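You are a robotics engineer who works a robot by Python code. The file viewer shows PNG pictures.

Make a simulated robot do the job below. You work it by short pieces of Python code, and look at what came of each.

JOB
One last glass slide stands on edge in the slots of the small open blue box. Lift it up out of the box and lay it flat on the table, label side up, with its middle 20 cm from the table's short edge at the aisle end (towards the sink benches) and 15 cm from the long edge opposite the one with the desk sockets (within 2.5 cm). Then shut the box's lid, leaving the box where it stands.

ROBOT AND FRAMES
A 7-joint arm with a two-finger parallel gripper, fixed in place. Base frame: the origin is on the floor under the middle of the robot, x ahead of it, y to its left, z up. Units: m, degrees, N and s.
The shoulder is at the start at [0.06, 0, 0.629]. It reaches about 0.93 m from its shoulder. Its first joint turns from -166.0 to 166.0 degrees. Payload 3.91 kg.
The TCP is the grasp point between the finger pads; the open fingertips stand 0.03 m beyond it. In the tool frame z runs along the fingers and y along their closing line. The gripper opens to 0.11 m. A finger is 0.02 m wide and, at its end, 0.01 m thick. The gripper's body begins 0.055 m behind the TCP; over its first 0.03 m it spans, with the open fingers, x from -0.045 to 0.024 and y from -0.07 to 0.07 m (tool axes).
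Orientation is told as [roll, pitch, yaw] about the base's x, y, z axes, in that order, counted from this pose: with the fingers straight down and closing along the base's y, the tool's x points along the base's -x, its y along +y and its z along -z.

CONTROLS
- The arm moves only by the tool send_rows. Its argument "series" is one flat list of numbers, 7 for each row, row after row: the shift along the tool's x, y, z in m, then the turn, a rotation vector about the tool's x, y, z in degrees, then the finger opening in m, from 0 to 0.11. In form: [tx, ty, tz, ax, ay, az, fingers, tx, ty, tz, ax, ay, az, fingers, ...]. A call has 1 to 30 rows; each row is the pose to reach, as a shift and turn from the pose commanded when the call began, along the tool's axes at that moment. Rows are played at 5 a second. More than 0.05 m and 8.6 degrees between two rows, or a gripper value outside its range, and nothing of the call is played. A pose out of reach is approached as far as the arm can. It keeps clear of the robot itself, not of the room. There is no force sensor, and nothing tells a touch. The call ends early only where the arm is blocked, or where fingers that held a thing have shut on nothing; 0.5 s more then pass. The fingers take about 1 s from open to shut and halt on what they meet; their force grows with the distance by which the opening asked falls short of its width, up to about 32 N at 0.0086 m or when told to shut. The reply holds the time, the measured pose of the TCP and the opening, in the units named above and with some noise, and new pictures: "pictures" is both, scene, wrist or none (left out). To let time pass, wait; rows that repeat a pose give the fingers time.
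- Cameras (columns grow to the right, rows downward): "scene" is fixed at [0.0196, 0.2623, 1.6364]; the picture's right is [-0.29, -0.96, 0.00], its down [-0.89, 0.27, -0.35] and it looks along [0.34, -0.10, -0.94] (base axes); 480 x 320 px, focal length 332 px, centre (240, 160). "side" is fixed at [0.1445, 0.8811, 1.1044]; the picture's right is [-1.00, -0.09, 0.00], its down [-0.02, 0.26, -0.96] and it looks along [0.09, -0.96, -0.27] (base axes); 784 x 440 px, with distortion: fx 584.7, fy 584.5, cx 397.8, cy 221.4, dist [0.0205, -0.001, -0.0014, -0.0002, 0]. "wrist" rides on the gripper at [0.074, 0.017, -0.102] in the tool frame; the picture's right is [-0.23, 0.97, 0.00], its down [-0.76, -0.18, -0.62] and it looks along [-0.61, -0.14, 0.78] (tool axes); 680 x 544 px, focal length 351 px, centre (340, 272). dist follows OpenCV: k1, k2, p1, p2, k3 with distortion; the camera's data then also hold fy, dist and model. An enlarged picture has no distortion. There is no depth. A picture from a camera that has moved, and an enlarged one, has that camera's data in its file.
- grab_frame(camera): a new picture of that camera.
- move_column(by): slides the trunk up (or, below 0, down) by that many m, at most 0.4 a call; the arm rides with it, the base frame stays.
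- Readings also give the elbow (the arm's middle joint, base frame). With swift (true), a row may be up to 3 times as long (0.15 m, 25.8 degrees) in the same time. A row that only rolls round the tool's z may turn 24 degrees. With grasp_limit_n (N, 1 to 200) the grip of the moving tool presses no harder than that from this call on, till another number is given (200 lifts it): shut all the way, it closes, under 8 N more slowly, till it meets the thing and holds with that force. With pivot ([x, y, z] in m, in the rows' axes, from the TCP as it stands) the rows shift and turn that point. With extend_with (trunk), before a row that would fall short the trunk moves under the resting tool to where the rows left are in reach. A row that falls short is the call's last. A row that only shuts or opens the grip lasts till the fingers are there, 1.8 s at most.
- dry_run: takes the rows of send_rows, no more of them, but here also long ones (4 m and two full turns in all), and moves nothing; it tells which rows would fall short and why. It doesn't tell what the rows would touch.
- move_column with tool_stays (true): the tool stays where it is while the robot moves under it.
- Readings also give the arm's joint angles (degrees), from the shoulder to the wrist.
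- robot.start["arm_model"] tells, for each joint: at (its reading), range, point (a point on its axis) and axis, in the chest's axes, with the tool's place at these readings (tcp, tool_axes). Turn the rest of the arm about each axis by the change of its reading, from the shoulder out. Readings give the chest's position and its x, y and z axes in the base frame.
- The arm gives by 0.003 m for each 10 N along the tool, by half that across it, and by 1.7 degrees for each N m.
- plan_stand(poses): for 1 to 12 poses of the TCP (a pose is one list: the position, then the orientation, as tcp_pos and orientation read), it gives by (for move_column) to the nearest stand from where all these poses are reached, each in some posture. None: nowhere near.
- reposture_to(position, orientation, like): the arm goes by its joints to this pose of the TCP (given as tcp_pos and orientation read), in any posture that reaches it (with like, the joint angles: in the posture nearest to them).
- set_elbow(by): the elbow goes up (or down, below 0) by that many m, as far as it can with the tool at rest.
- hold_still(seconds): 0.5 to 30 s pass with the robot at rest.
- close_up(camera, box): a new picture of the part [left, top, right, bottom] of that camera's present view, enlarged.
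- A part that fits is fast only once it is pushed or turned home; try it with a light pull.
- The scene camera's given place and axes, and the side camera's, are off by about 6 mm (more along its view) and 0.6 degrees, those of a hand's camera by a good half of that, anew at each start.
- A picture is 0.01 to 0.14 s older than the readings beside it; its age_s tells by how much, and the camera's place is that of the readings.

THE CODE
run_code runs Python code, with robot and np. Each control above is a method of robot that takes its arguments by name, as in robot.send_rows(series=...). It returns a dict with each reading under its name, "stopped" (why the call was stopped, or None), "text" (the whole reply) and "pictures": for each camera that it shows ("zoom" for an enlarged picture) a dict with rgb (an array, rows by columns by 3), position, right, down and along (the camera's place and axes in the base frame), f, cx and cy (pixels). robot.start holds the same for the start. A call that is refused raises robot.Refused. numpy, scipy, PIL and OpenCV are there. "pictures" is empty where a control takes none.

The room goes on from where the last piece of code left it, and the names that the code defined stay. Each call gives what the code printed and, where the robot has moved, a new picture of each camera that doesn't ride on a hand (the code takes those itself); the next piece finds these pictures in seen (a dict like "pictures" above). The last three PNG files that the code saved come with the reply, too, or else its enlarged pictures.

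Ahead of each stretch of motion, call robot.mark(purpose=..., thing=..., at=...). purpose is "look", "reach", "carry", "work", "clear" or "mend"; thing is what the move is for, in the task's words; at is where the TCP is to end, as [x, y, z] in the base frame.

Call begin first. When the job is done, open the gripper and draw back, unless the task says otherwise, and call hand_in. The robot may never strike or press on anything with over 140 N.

Request:
begin()

```text
The code runs in /workdir/runs/start0.
clock: 0.0
tcp_pos: [0.3934, -0.0373, 0.9789]
orientation: [0.0, 0.0, 0.0]
finger_gap: 0.1099
joint angles: [77.0, 0.0, 70.3, 64.8, 0.0, 115.2, -6.7]
elbow: [0.0994, -0.0037, 1.0049]
trunk travel left (down, up): [-0.184, 0.006]
chest position: [0.0012, 0.0004, 0.6297]
chest axes: [[1.0, 0.0002, -0.001], [-0.0002, 1.0, -0.0009], [0.001, 0.0009, 1.0]]
at 0 s; pictures: scene, side
```

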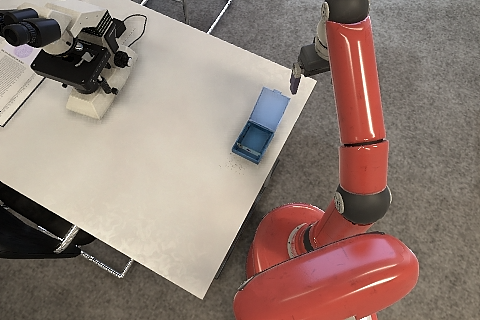

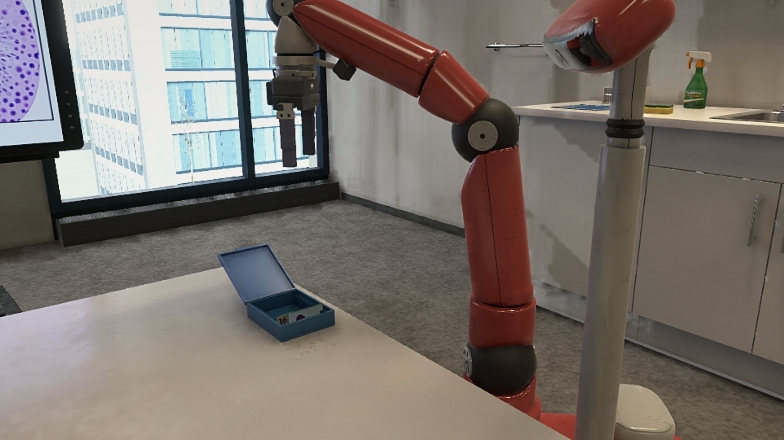

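```python
import json
from PIL import Image
print({k:v for k,v in robot.start.items() if k!='pictures'})
for k,p in robot.start['pictures'].items():
    print(k,{a:b for a,b in p.items() if a!='rgb'})
a=robot.close_up(camera='scene',box=[210,75,330,175])
b=robot.close_up(camera='side',box=[205,230,350,355])
w=robot.grab_frame(camera='wrist')
for n,r in (('a',a),('b',b),('w',w)):
    for k,p in r['pictures'].items():
        print(n,k,p['rgb'].shape,{a:b for a,b in p.items() if a!='rgb'})
        Image.fromarray(p['rgb']).save(n+'.png')
```

```text
{'stopped': None, 'text': 'clock: 0.0\ntcp_pos: [0.3934, -0.0373, 0.9789]\norientation: [0.0, 0.0, 0.0]\nfinger_gap: 0.1099\njoint angles: [77.0, 0.0, 70.3, 64.8, 0.0, 115.2, -6.7]\nelbow: [0.0994, -0.0037, 1.0049]\ntrunk travel left (down, up): [-0.184, 0.006]\nchest position: [0.0012, 0.0004, 0.6297]\nchest axes: [[1.0, 0.0002, -0.001], [-0.0002, 1.0, -0.0009], [0.001, 0.0009, 1.0]]', 'clock': 0.0, 'tcp_pos': [0.3934, -0.0373, 0.9789], 'orientation': [0.0, 0.0, 0.0], 'finger_gap': 0.1099, 'joint angles': [77.0, 0.0, 70.3, 64.8, 0.0, 115.2, -6.7], 'elbow': [0.0994, -0.0037, 1.0049], 'trunk travel left (down, up)': [-0.184, 0.006], 'chest position': [0.0012, 0.0004, 0.6297], 'chest axes': [[1.0, 0.0002, -0.001], [-0.0002, 1.0, -0.0009], [0.001, 0.0009, 1.0]], 'arm_model': {'at': [76.99, 0.04, 70.33, 64.77, -0.03, 115.16, -6.69], 'range': [[-164.0, 164.0], [-84.0, 118.0], [-147.0, 147.0], [2.0, 147.0], [-164.0, 164.0], [-115.0, 115.0], [-172.0, 172.0]], 'point': [[0.0595, -0.0004, -0.1672], [0.0594, -0.0006, 0.0003], [0.0593, -0.0008, 0.1126], [0.0968, -0.0056, 0.3747], [0.18, -0.0155, 0.4563], [0.3911, -0.0403, 0.5566], [0.3912, -0.0403, 0.4866]], 'axis': [[0.001, 0.0009, -1.0], [0.9743, 0.2251, 0.0012], [-0.0008, -0.0017, 1.0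], [0.1161, 0.9932, 0.0017], [0.8981, -0.1057, 0.4269], [0.1163, 0.9932, 0.0012], [0.002, 0.001, -1.0]], 'slides': [False, False, False, False, False, False, False], 'tcp': [0.3915, -0.0401, 0.3516], 'tool_axes': [[-1.0, -0.0001, -0.002], [-0.0001, 1.0, 0.001], [0.002, 0.001, -1.0]]}}
scene {'position': array([0.0196, 0.2623, 1.6364]), 'right': array([-0.2923, -0.9563,  0.    ]), 'down': array([-0.8947,  0.2735, -0.3533]), 'along': array([ 0.3378, -0.1033, -0.9355]), 'f': 331.7, 'cx': 240.0, 'cy': 160.0, 'age_s': 0.119}
wrist {'position': array([ 0.3195, -0.0207,  1.0815]), 'right': array([ 2.251e-01,  9.743e-01, -3.000e-04]), 'down': array([ 0.7618, -0.1757,  0.6236]), 'along': array([ 0.6076, -0.1406, -0.7817]), 'f': 350.7, 'cx': 340.0, 'cy': 272.0, 'age_s': 0.117}
side {'position': array([0.1445, 0.8811, 1.1044]), 'right': array([-0.9959, -0.0903,  0.    ]), 'down': array([-0.024 ,  0.2649, -0.964 ]), 'along': array([ 0.0871, -0.96  , -0.266 ]), 'f': 584.7, 'cx': 397.8, 'cy': 221.4, 'fy': 584.5, 'dist': array([ 0.0205, -0.001 , -0.0014, -0.0002,  0.    ]), 'model': 'radial', 'age_s': 0.133}
a zoom (320, 480, 3) {'position': array([0.0196, 0.2623, 1.6364]), 'right': array([-0.2923, -0.9563,  0.    ]), 'down': array([-0.8947,  0.2735, -0.3533]), 'along': array([ 0.3378, -0.1033, -0.9355]), 'f': 1061.5, 'cx': 144.0, 'cy': 272.0, 'age_s': 0.119}
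b zoom (443, 784, 3) {'position': array([0.1445, 0.8811, 1.1044]), 'right': array([-0.9959, -0.0903,  0.    ]), 'down': array([-0.024 ,  0.2649, -0.964 ]), 'along': array([ 0.0871, -0.96  , -0.266 ]), 'f': 2074.5, 'cx': 817.9, 'cy': -30.6, 'age_s': 0.133}
w wrist (544, 680, 3) {'position': array([ 0.3195, -0.0207,  1.0815]), 'right': array([ 2.251e-01,  9.743e-01, -3.000e-04]), 'down': array([ 0.7618, -0.1757,  0.6236]), 'along': array([ 0.6076, -0.1406, -0.7817]), 'f': 350.7, 'cx': 340.0, 'cy': 272.0, 'age_s': 0.117}
at 0 s; pictures: a.png, b.png, w.png
```

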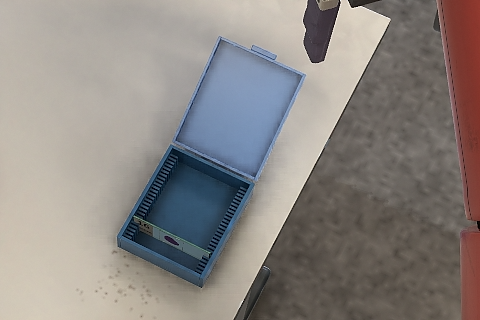

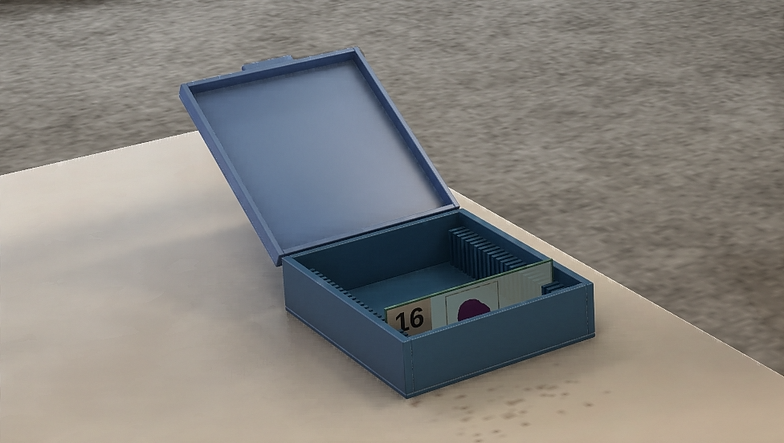

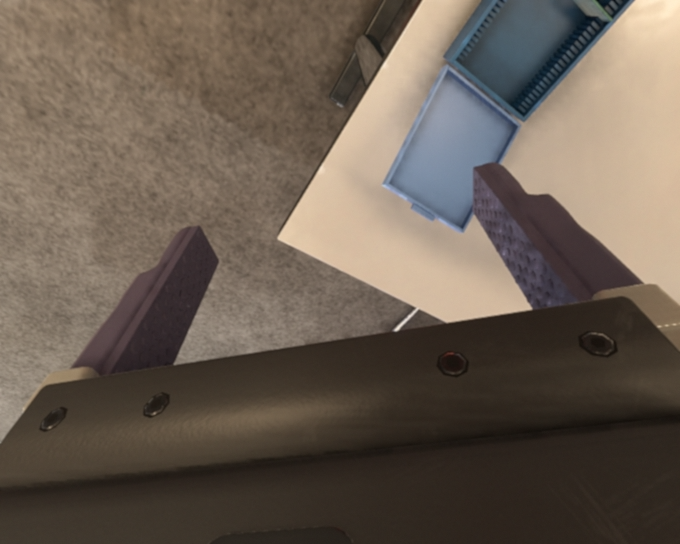

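```python
import cv2
def zoom(cam,box,name=None,scale=1):
    r=robot.close_up(camera=cam,box=box)
    p=r['pictures']['zoom']
    if name:
        im=Image.fromarray(p['rgb'])
        if scale!=1: im=im.resize((int(im.width*scale),int(im.height*scale)),Image.LANCZOS)
        im.save(name+'.png')
    return p
def save(p,name,scale=1):
    im=Image.fromarray(p['rgb'])
    if scale!=1: im=im.resize((int(im.width*scale),int(im.height*scale)),Image.LANCZOS)
    im.save(name+'.png')
S0=robot.start['pictures']
save(S0['scene'],'s',3)
save(S0['side'],'d',2)
z=zoom('scene',[0,0,240,160],'z',3)
```

```text
at 0 s; pictures: s.png, d.png, z.png
```

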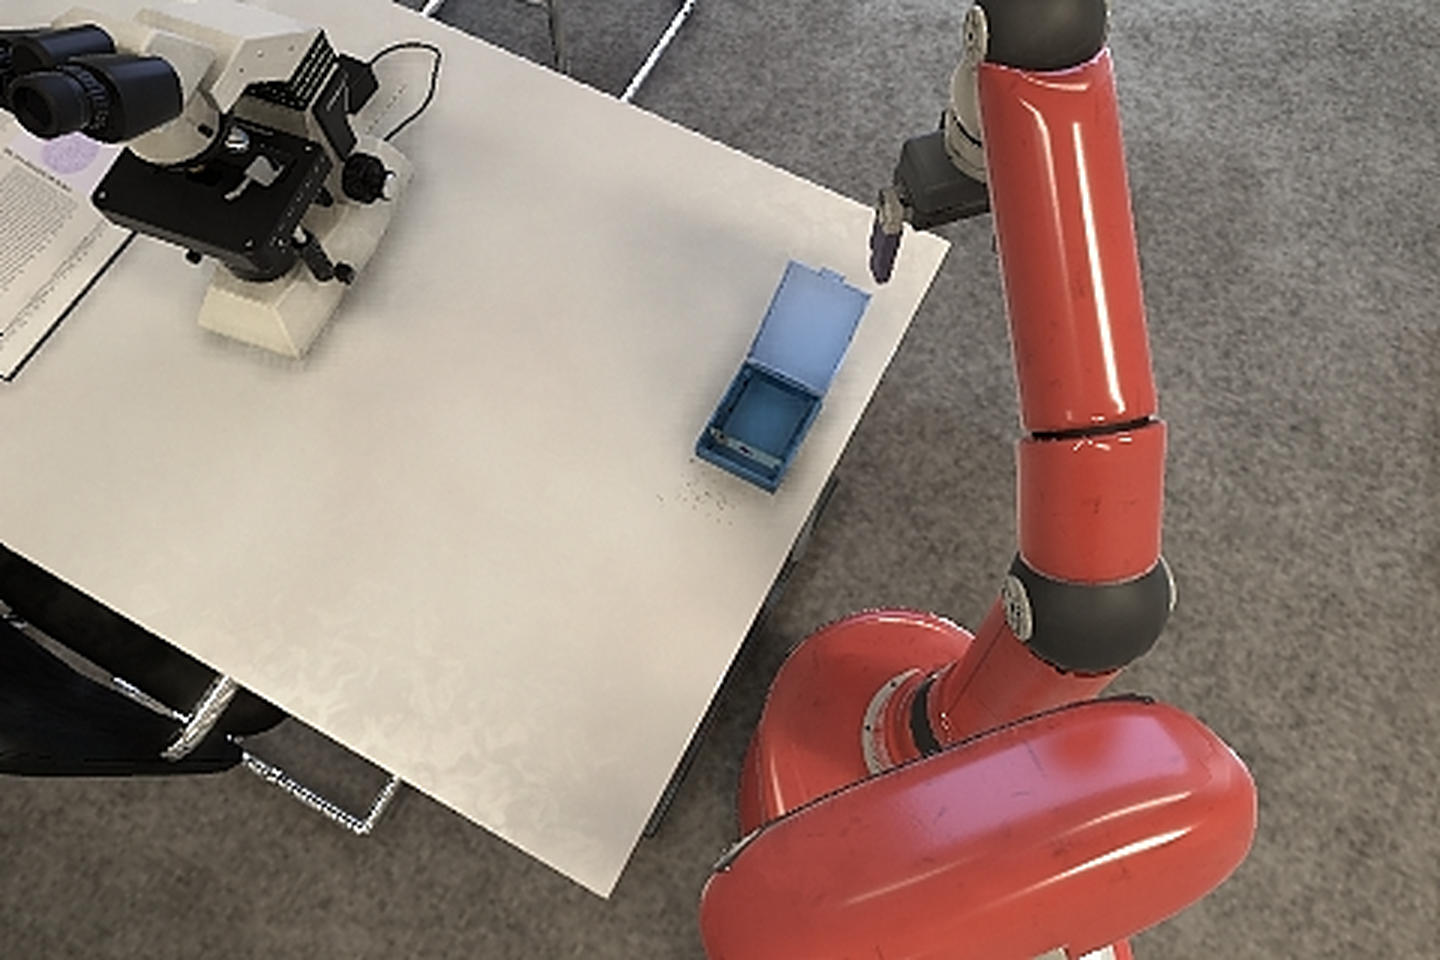

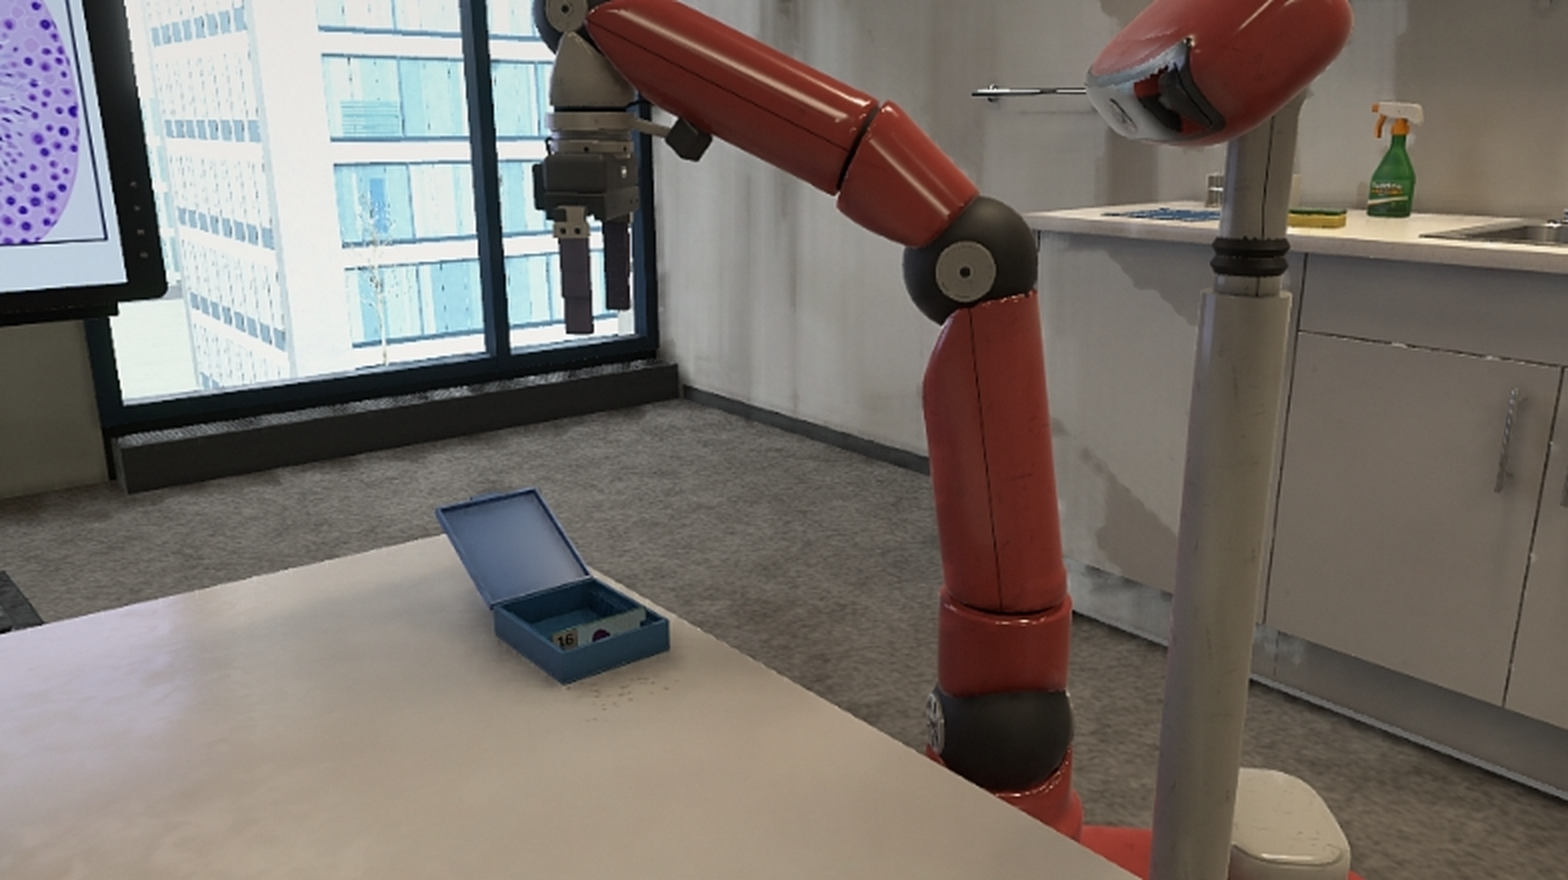

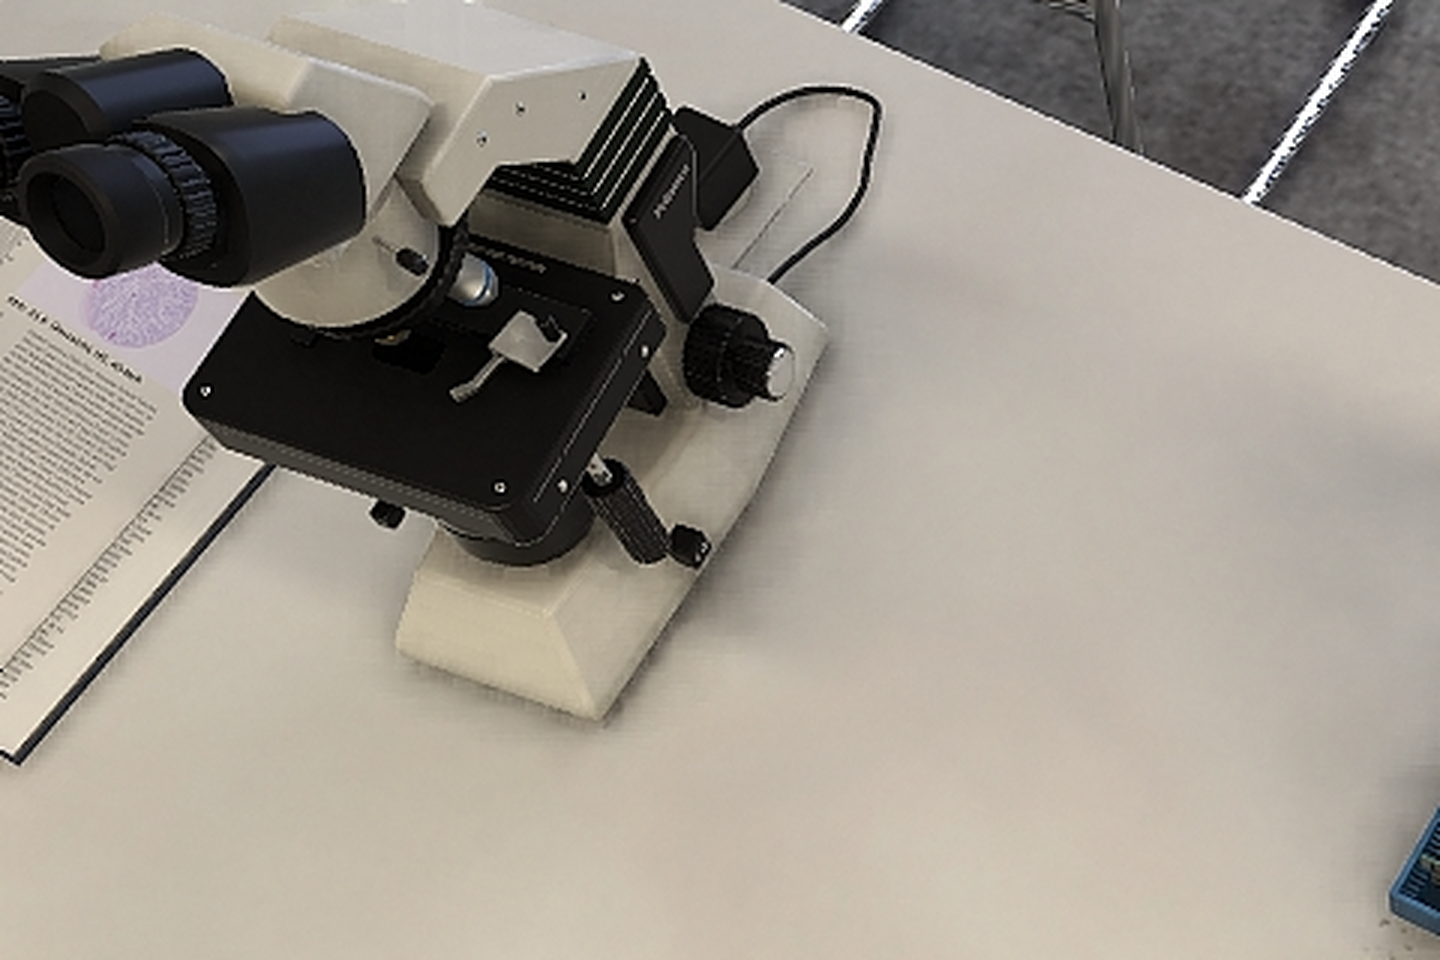

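```python
z=zoom('scene',[80,0,170,60],'z',2)
zs=zoom('scene',[205,80,325,170],'zs',3)
zs2=zoom('scene',[215,115,295,168],'zs2',3)
print({a:b for a,b in zs2.items() if a!='rgb'})
print({a:b for a,b in zs.items() if a!='rgb'})
```

```text
{'position': array([0.0196, 0.2623, 1.6364]), 'right': array([-0.2923, -0.9563,  0.    ]), 'down': array([-0.8947,  0.2735, -0.3533]), 'along': array([ 0.3378, -0.1033, -0.9355]), 'f': 1990.4, 'cx': 150.0, 'cy': 271.0, 'age_s': 0.119}
{'position': array([0.0196, 0.2623, 1.6364]), 'right': array([-0.2923, -0.9563,  0.    ]), 'down': array([-0.8947,  0.2735, -0.3533]), 'along': array([ 0.3378, -0.1033, -0.9355]), 'f': 1179.5, 'cx': 151.1, 'cy': 284.4, 'age_s': 0.119}
at 0 s; pictures: z.png, zs.png, zs2.png
```

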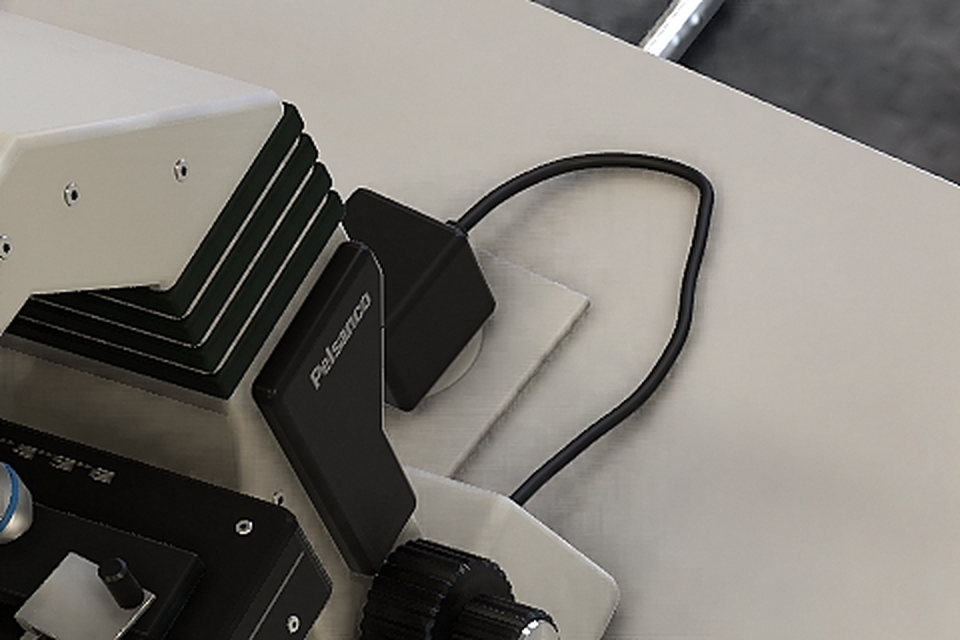

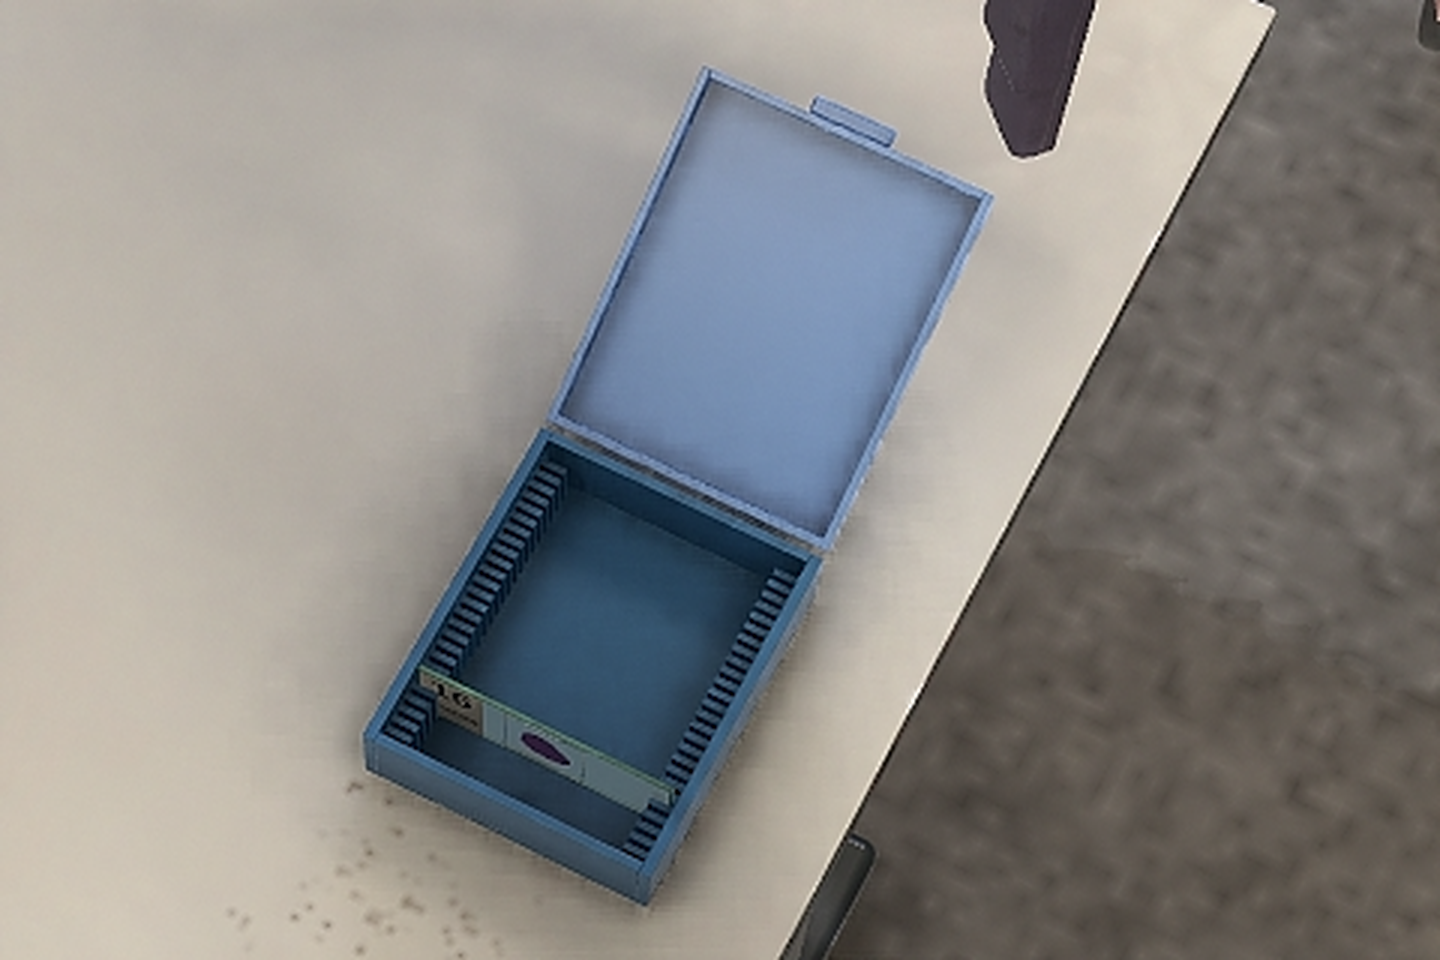

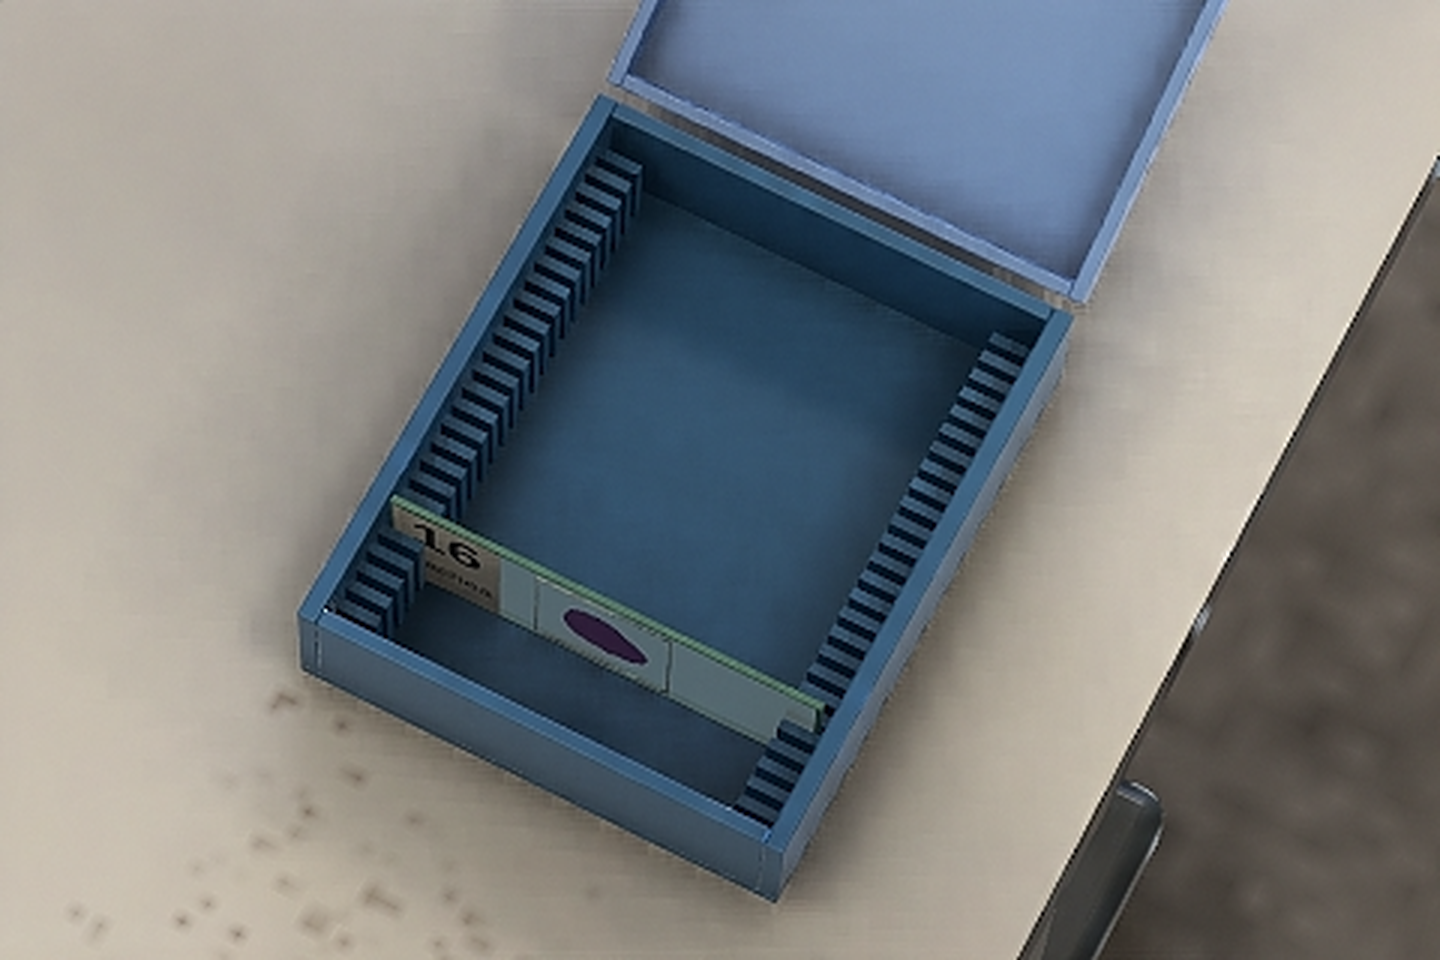

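```python
zd=zoom('side',[225,270,356,346],'zd',2)
zd2=zoom('side',[195,235,326,311],'zd2',2)
zw=zoom('wrist',[360,0,660,240],'zw',2)
for p in (zd,zd2,zw): print(p['rgb'].shape,{a:b for a,b in p.items() if a!='rgb'})
```

```text
(443, 784, 3) {'position': array([0.1445, 0.8811, 1.1044]), 'right': array([-0.9959, -0.0903,  0.    ]), 'down': array([-0.024 ,  0.2649, -0.964 ]), 'along': array([ 0.0871, -0.96  , -0.266 ]), 'f': 3408.9, 'cx': 1016.5, 'cy': -283.4, 'age_s': 0.133}
(443, 784, 3) {'position': array([0.1445, 0.8811, 1.1044]), 'right': array([-0.9959, -0.0903,  0.    ]), 'down': array([-0.024 ,  0.2649, -0.964 ]), 'along': array([ 0.0871, -0.96  , -0.266 ]), 'f': 3412.5, 'cx': 1191.7, 'cy': -79.8, 'age_s': 0.133}
(544, 680, 3) {'position': array([ 0.3195, -0.0207,  1.0815]), 'right': array([ 2.251e-01,  9.743e-01, -3.000e-04]), 'down': array([ 0.7618, -0.1757,  0.6236]), 'along': array([ 0.6076, -0.1406, -0.7817]), 'f': 795.0, 'cx': -45.3, 'cy': 616.5, 'age_s': 0.117}
at 0 s; pictures: zd.png, zd2.png, zw.png
```

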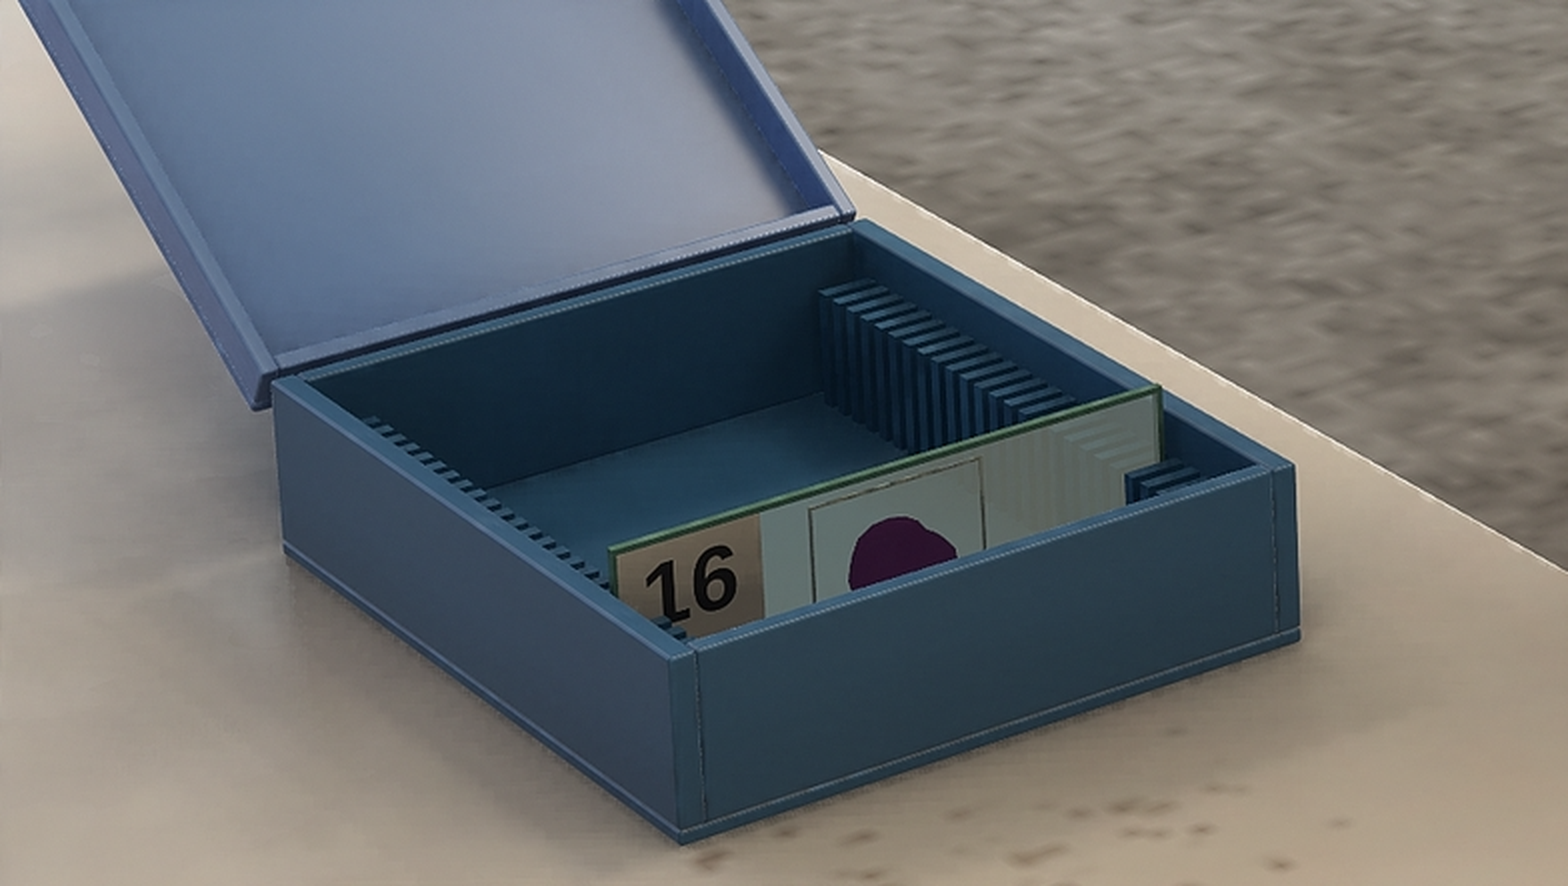

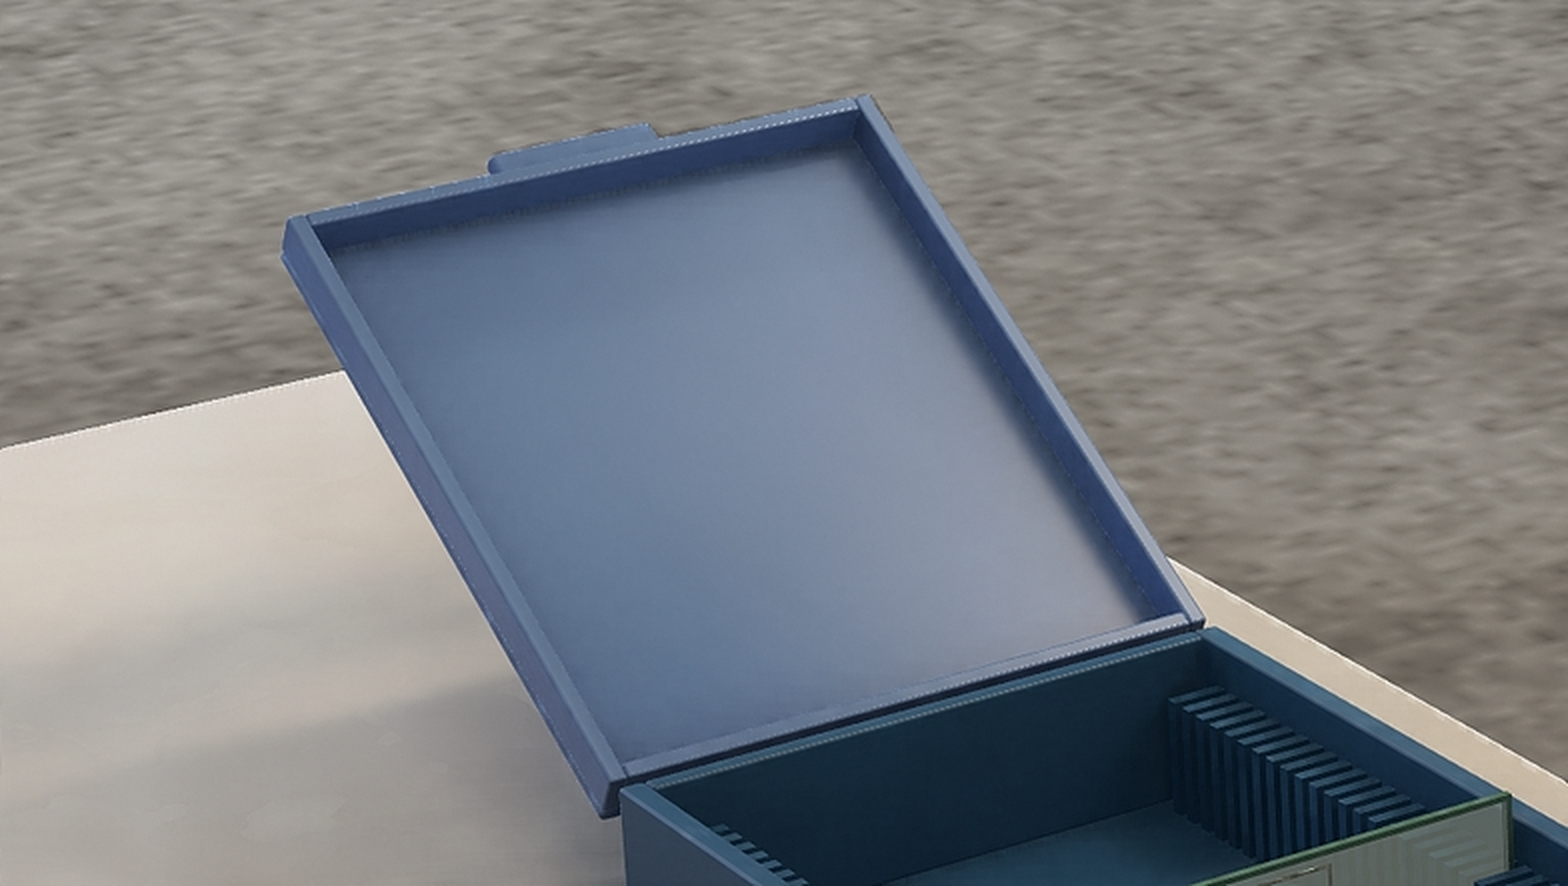

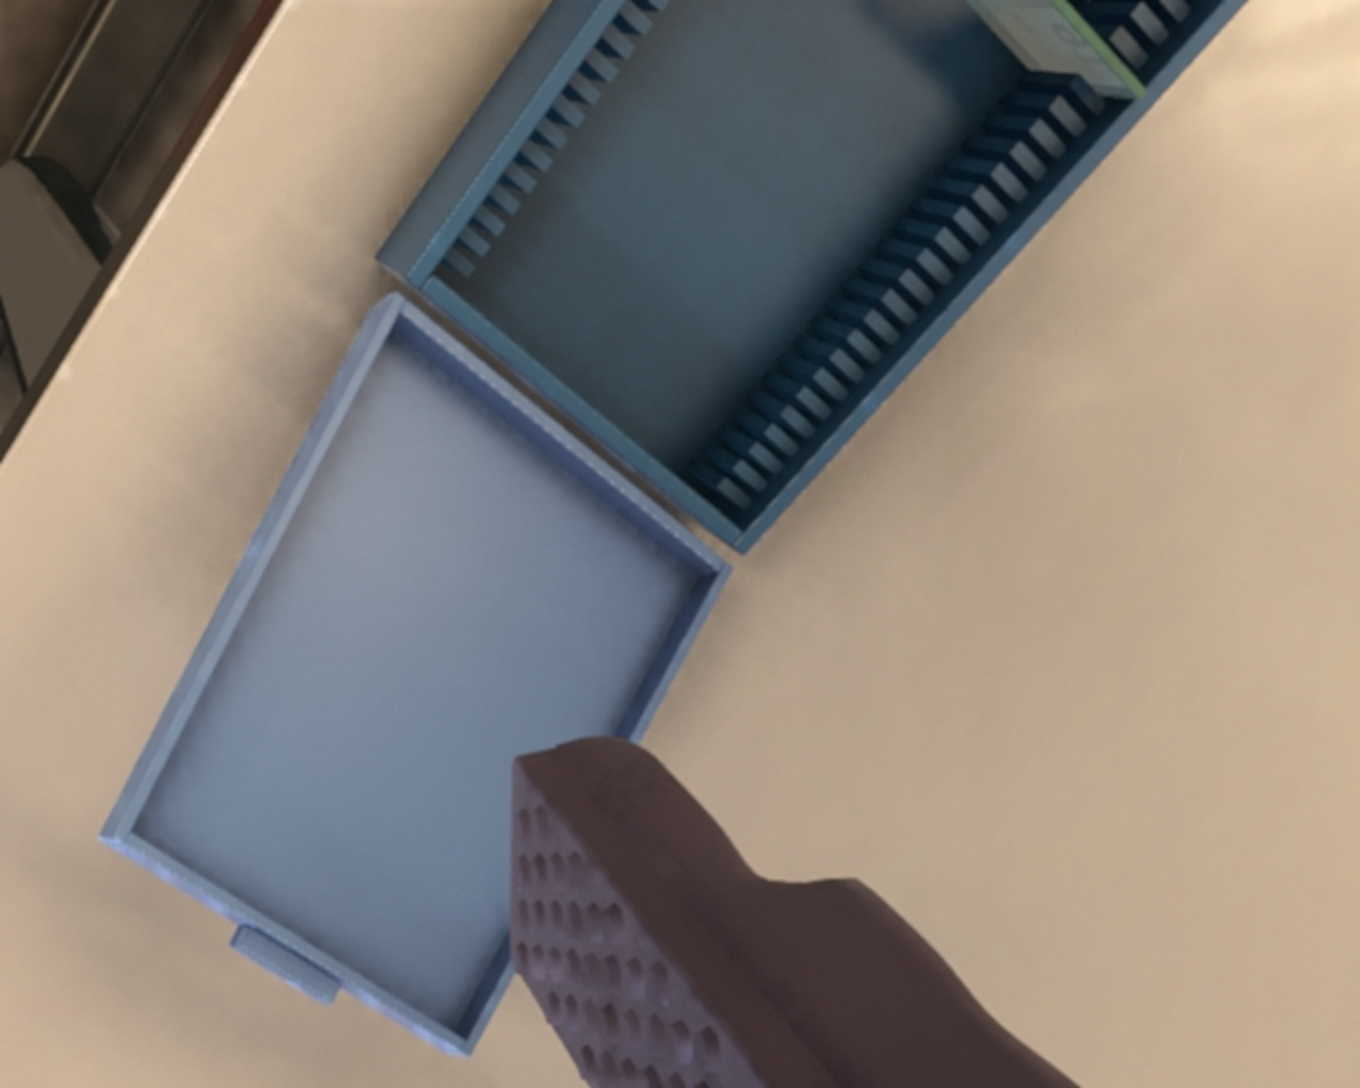

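```python
from scipy.spatial.transform import Rotation as Rot
from scipy.optimize import least_squares
np.set_printoptions(precision=4,suppress=True,linewidth=150)
def axes(p):
    M=np.array([p['right'],p['down'],p['along']]).T
    u,s,vt=np.linalg.svd(M); return u@vt
def ray(p,u,v,s=1):
    d=axes(p)@np.array([(u/s-p['cx'])/p['f'],(v/s-p['cy'])/p['f'],1.]); return np.array(p['position']),d/np.linalg.norm(d)
def tri(rs):
    A=np.zeros((3,3));b=np.zeros(3)
    for o,d in rs:
        P=np.eye(3)-np.outer(d,d);A+=P;b+=P@o
    x=np.linalg.solve(A,b)
    return x,[np.linalg.norm(np.cross(x-o,d))*1000 for o,d in rs]
W0=w['pictures']['wrist']
obs={
'FL':[('scene',zs2,299,612,3),('side',zd,669,658,2)],
'FR':[('scene',zs2,782,851,3),('side',zd,1295,464,2)],
'BL':[('scene',zs2,601,95,3),('side',zd,273,381,2),('wrist',zw,744,554,2)],
'BR':[('scene',zs2,1073,316,3),('side',zd,864,219,2),('wrist',zw,409,281,2)],
'FLb':[('scene',zs2,302,668,3),('side',zd,681,845,2)],
'FRb':[('scene',zs2,776,903,3),('side',zd,1300,640,2)],
'SL':[('scene',zs2,394,496,3),('side',zd,610,549,2),('wrist',zw,1143,93,2)],
'SR':[('scene',zs2,824,707,3),('side',zd,1160,385,2)],
'LfL':[('scene',zs,705,66,3),('side',zd2,290,219,2),('wrist',zw,470,1055,2)],
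'LfR':[('scene',zs,994,196,3),('side',zd2,871,95,2),('wrist',zw,112,842,2)],
'LhL':[('scene',zs2,611,79,3),('side',zd2,610,783,2),('wrist',zw,732,568,2)],
'LhR':[('scene',zs2,1085,301,3),('side',zd2,1204,622,2),('wrist',zw,396,293,2)],
'TC':[('scene',zs,1277,10,3),('wrist',W0,279,238,1)],
}
P={}
for k,o in obs.items():
    x,e=tri([ray(p,u,v,s) for c,p,u,v,s in o]);P[k]=x;print(k,x,np.round(e,1))
for a,b in [('FL','FR'),('BL','BR'),('FL','BL'),('FR','BR'),('SL','SR'),('LfL','LhL'),('LfR','LhR'),('FL','FLb')]:
    print(a,b,np.linalg.norm(P[a]-P[b]))
```

```text
FL [0.3705 0.1782 0.7607] [4.6 4.6]
FR [0.3096 0.1177 0.7605] [4.8 4.8]
BL [0.4404 0.11   0.7658] [6.6 5.7 3.4]
BR [0.3807 0.0498 0.7652] [6.8 5.6 3.6]
FLb [0.3705 0.1783 0.737 ] [4.7 4.7]
FRb [0.3095 0.1175 0.7367] [4.7 4.7]
SL [0.3804 0.1634 0.77  ] [6.6 5.4 3.5]
SR [0.3291 0.1046 0.7646] [4.9 4.9]
LfL [0.5058 0.0446 0.8175] [6.8 6.3 3.6]
LfR [ 0.446  -0.0165  0.8167] [6.5 6.4 3.4]
LhL [0.4427 0.1078 0.7657] [6.8 5.7 3.7]
LhR [0.3824 0.0473 0.7651] [7.2 5.6 3.9]
TC [ 0.4882 -0.1192  0.8023] [4.1 4.1]
FL FR 0.08588563778923029
BL BR 0.08483973150664795
FL BL 0.09783550886093619
FR BR 0.09850801731633439
SL SR 0.07821882525736824
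LfL LhL 0.10321246167749613
LfR LhR 0.10381175088579762
FL FLb 0.023668879891276813
at 0 s; pictures: none, as the robot has not moved
```

```python
fd=zoom('side',[235,100,366,176],'fd',2)
fd2=zoom('side',[200,0,500,170],'fd2',2)
fs=zoom('scene',[265,45,345,98],'fs',3)
for p in (fd,fd2,fs): print(p['rgb'].shape,{a:b for a,b in p.items() if a in('f','cx','cy')})
```

```text
(443, 784, 3) {'f': 3412.5, 'cx': 958.6, 'cy': 707.4}
(443, 784, 3) {'f': 1531.4, 'cx': 516.4, 'cy': 577.3}
(320, 480, 3) {'f': 1990.4, 'cx': -150.0, 'cy': 691.0}
at 0 s; pictures: fd.png, fd2.png, fs.png
```

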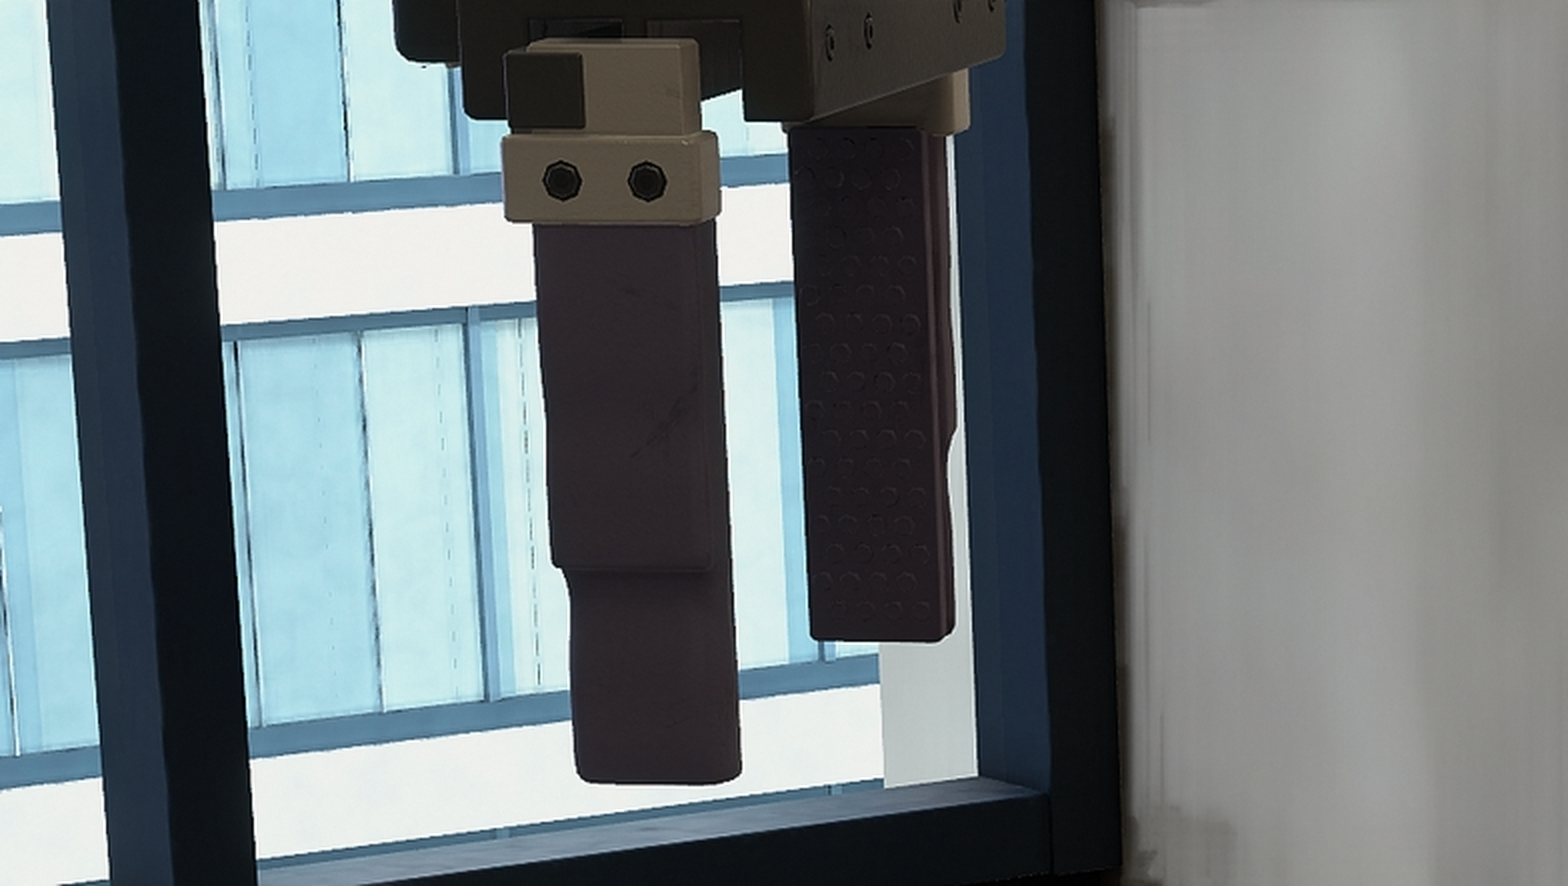

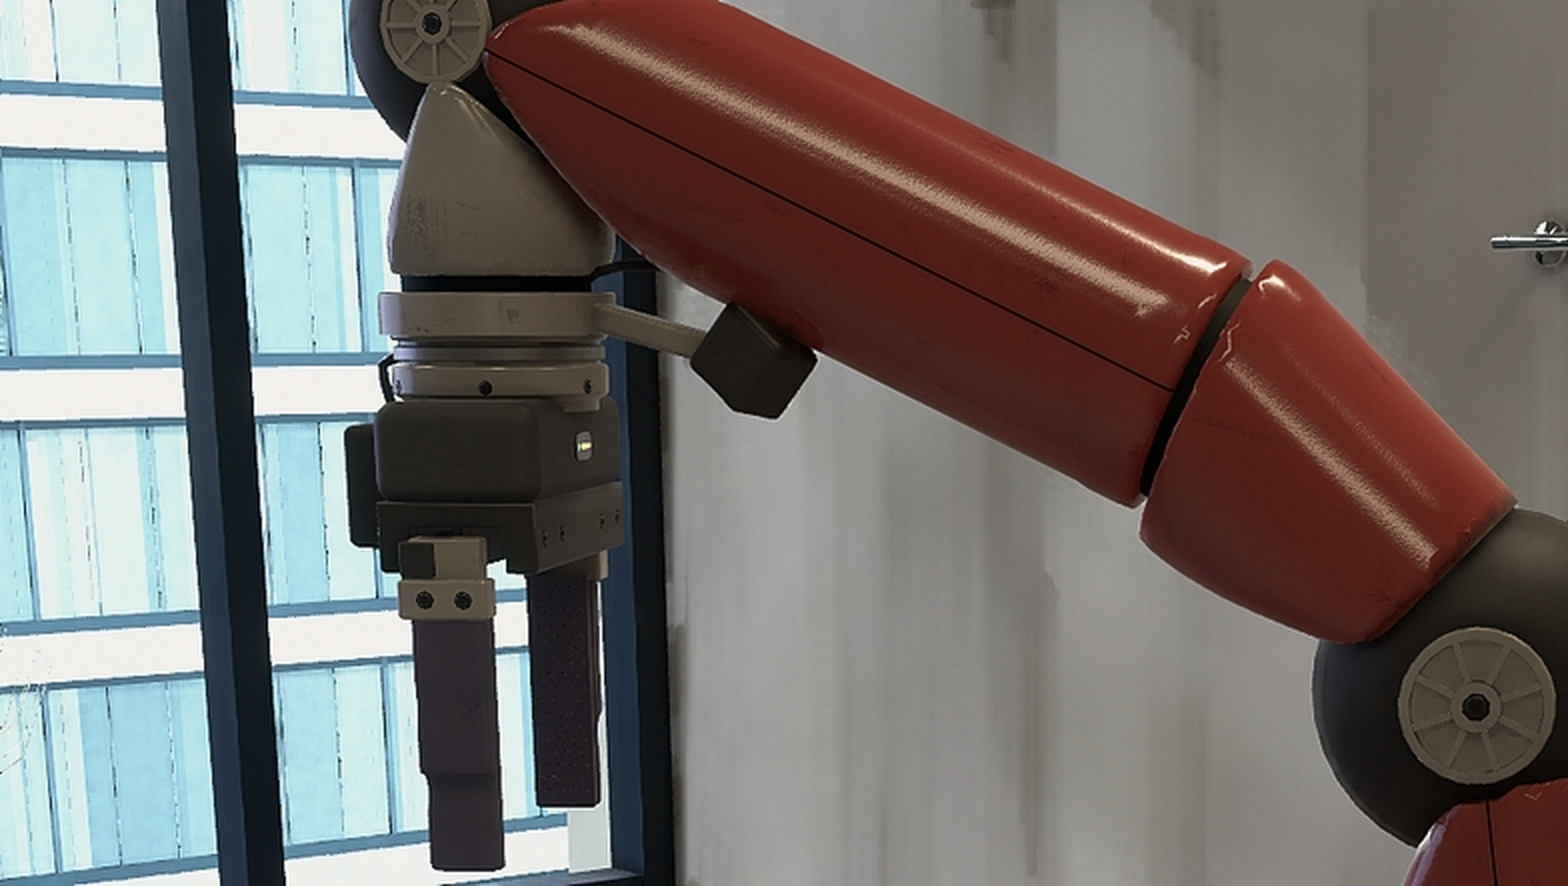

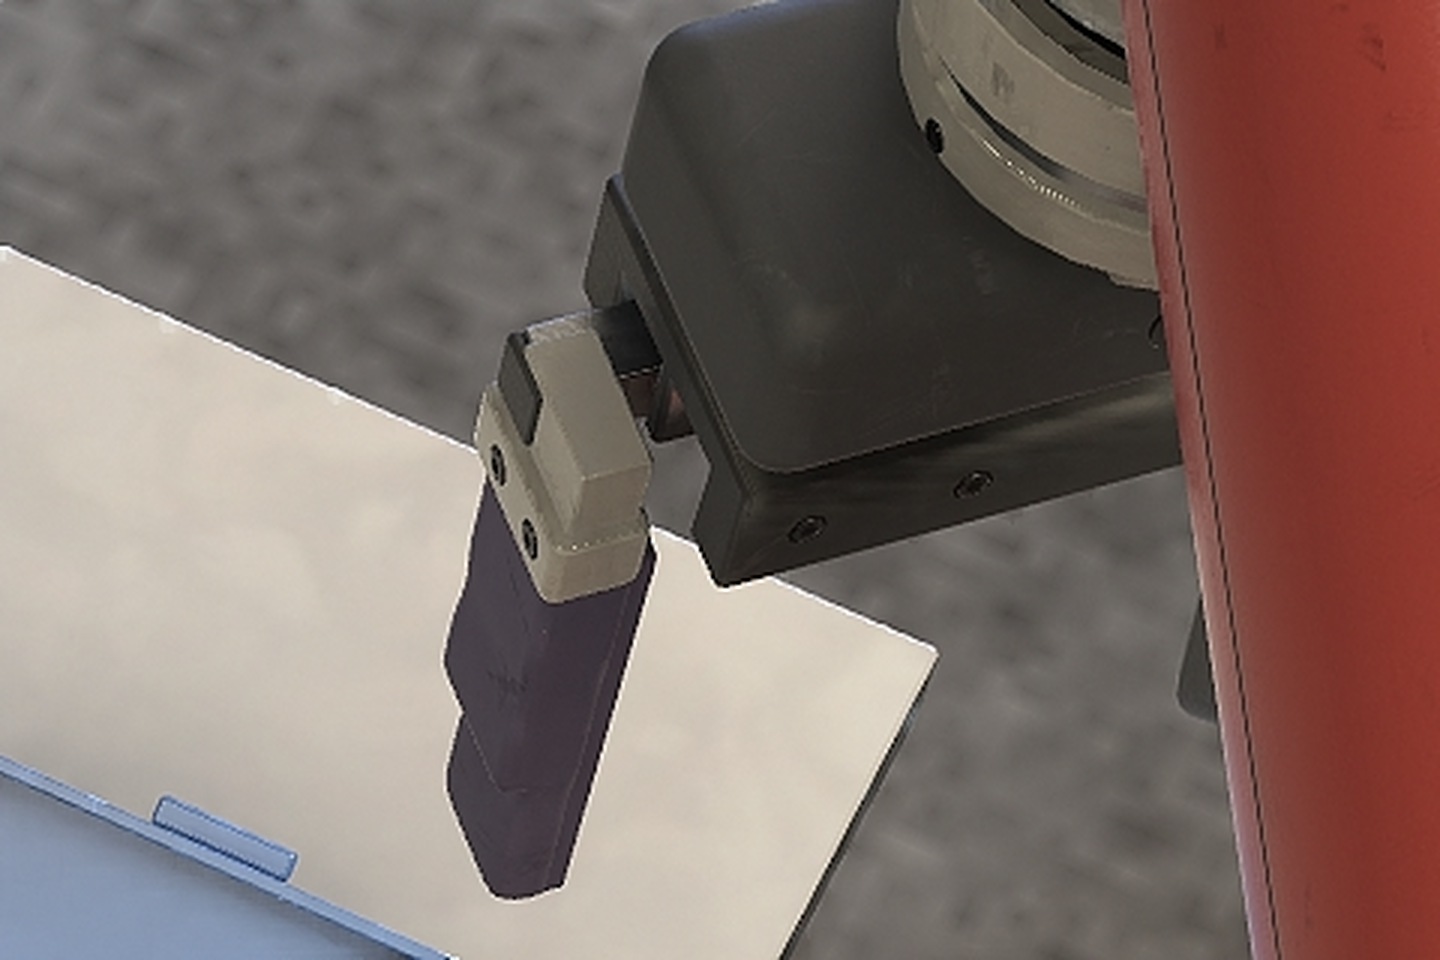

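```python
fw1=zoom('wrist',[440,140,640,300],'fw1',2)
fw2=zoom('wrist',[80,200,280,360],'fw2',2)
save(W0,'w0',2)
for p in (fw1,fw2): print(p['rgb'].shape,{a:b for a,b in p.items() if a in('f','cx','cy')})
```

```text
(544, 680, 3) {'f': 1192.5, 'cx': -340.0, 'cy': 448.8}
(544, 680, 3) {'f': 1192.5, 'cx': 884.0, 'cy': 244.8}
at 0 s; pictures: fw1.png, fw2.png, w0.png
```

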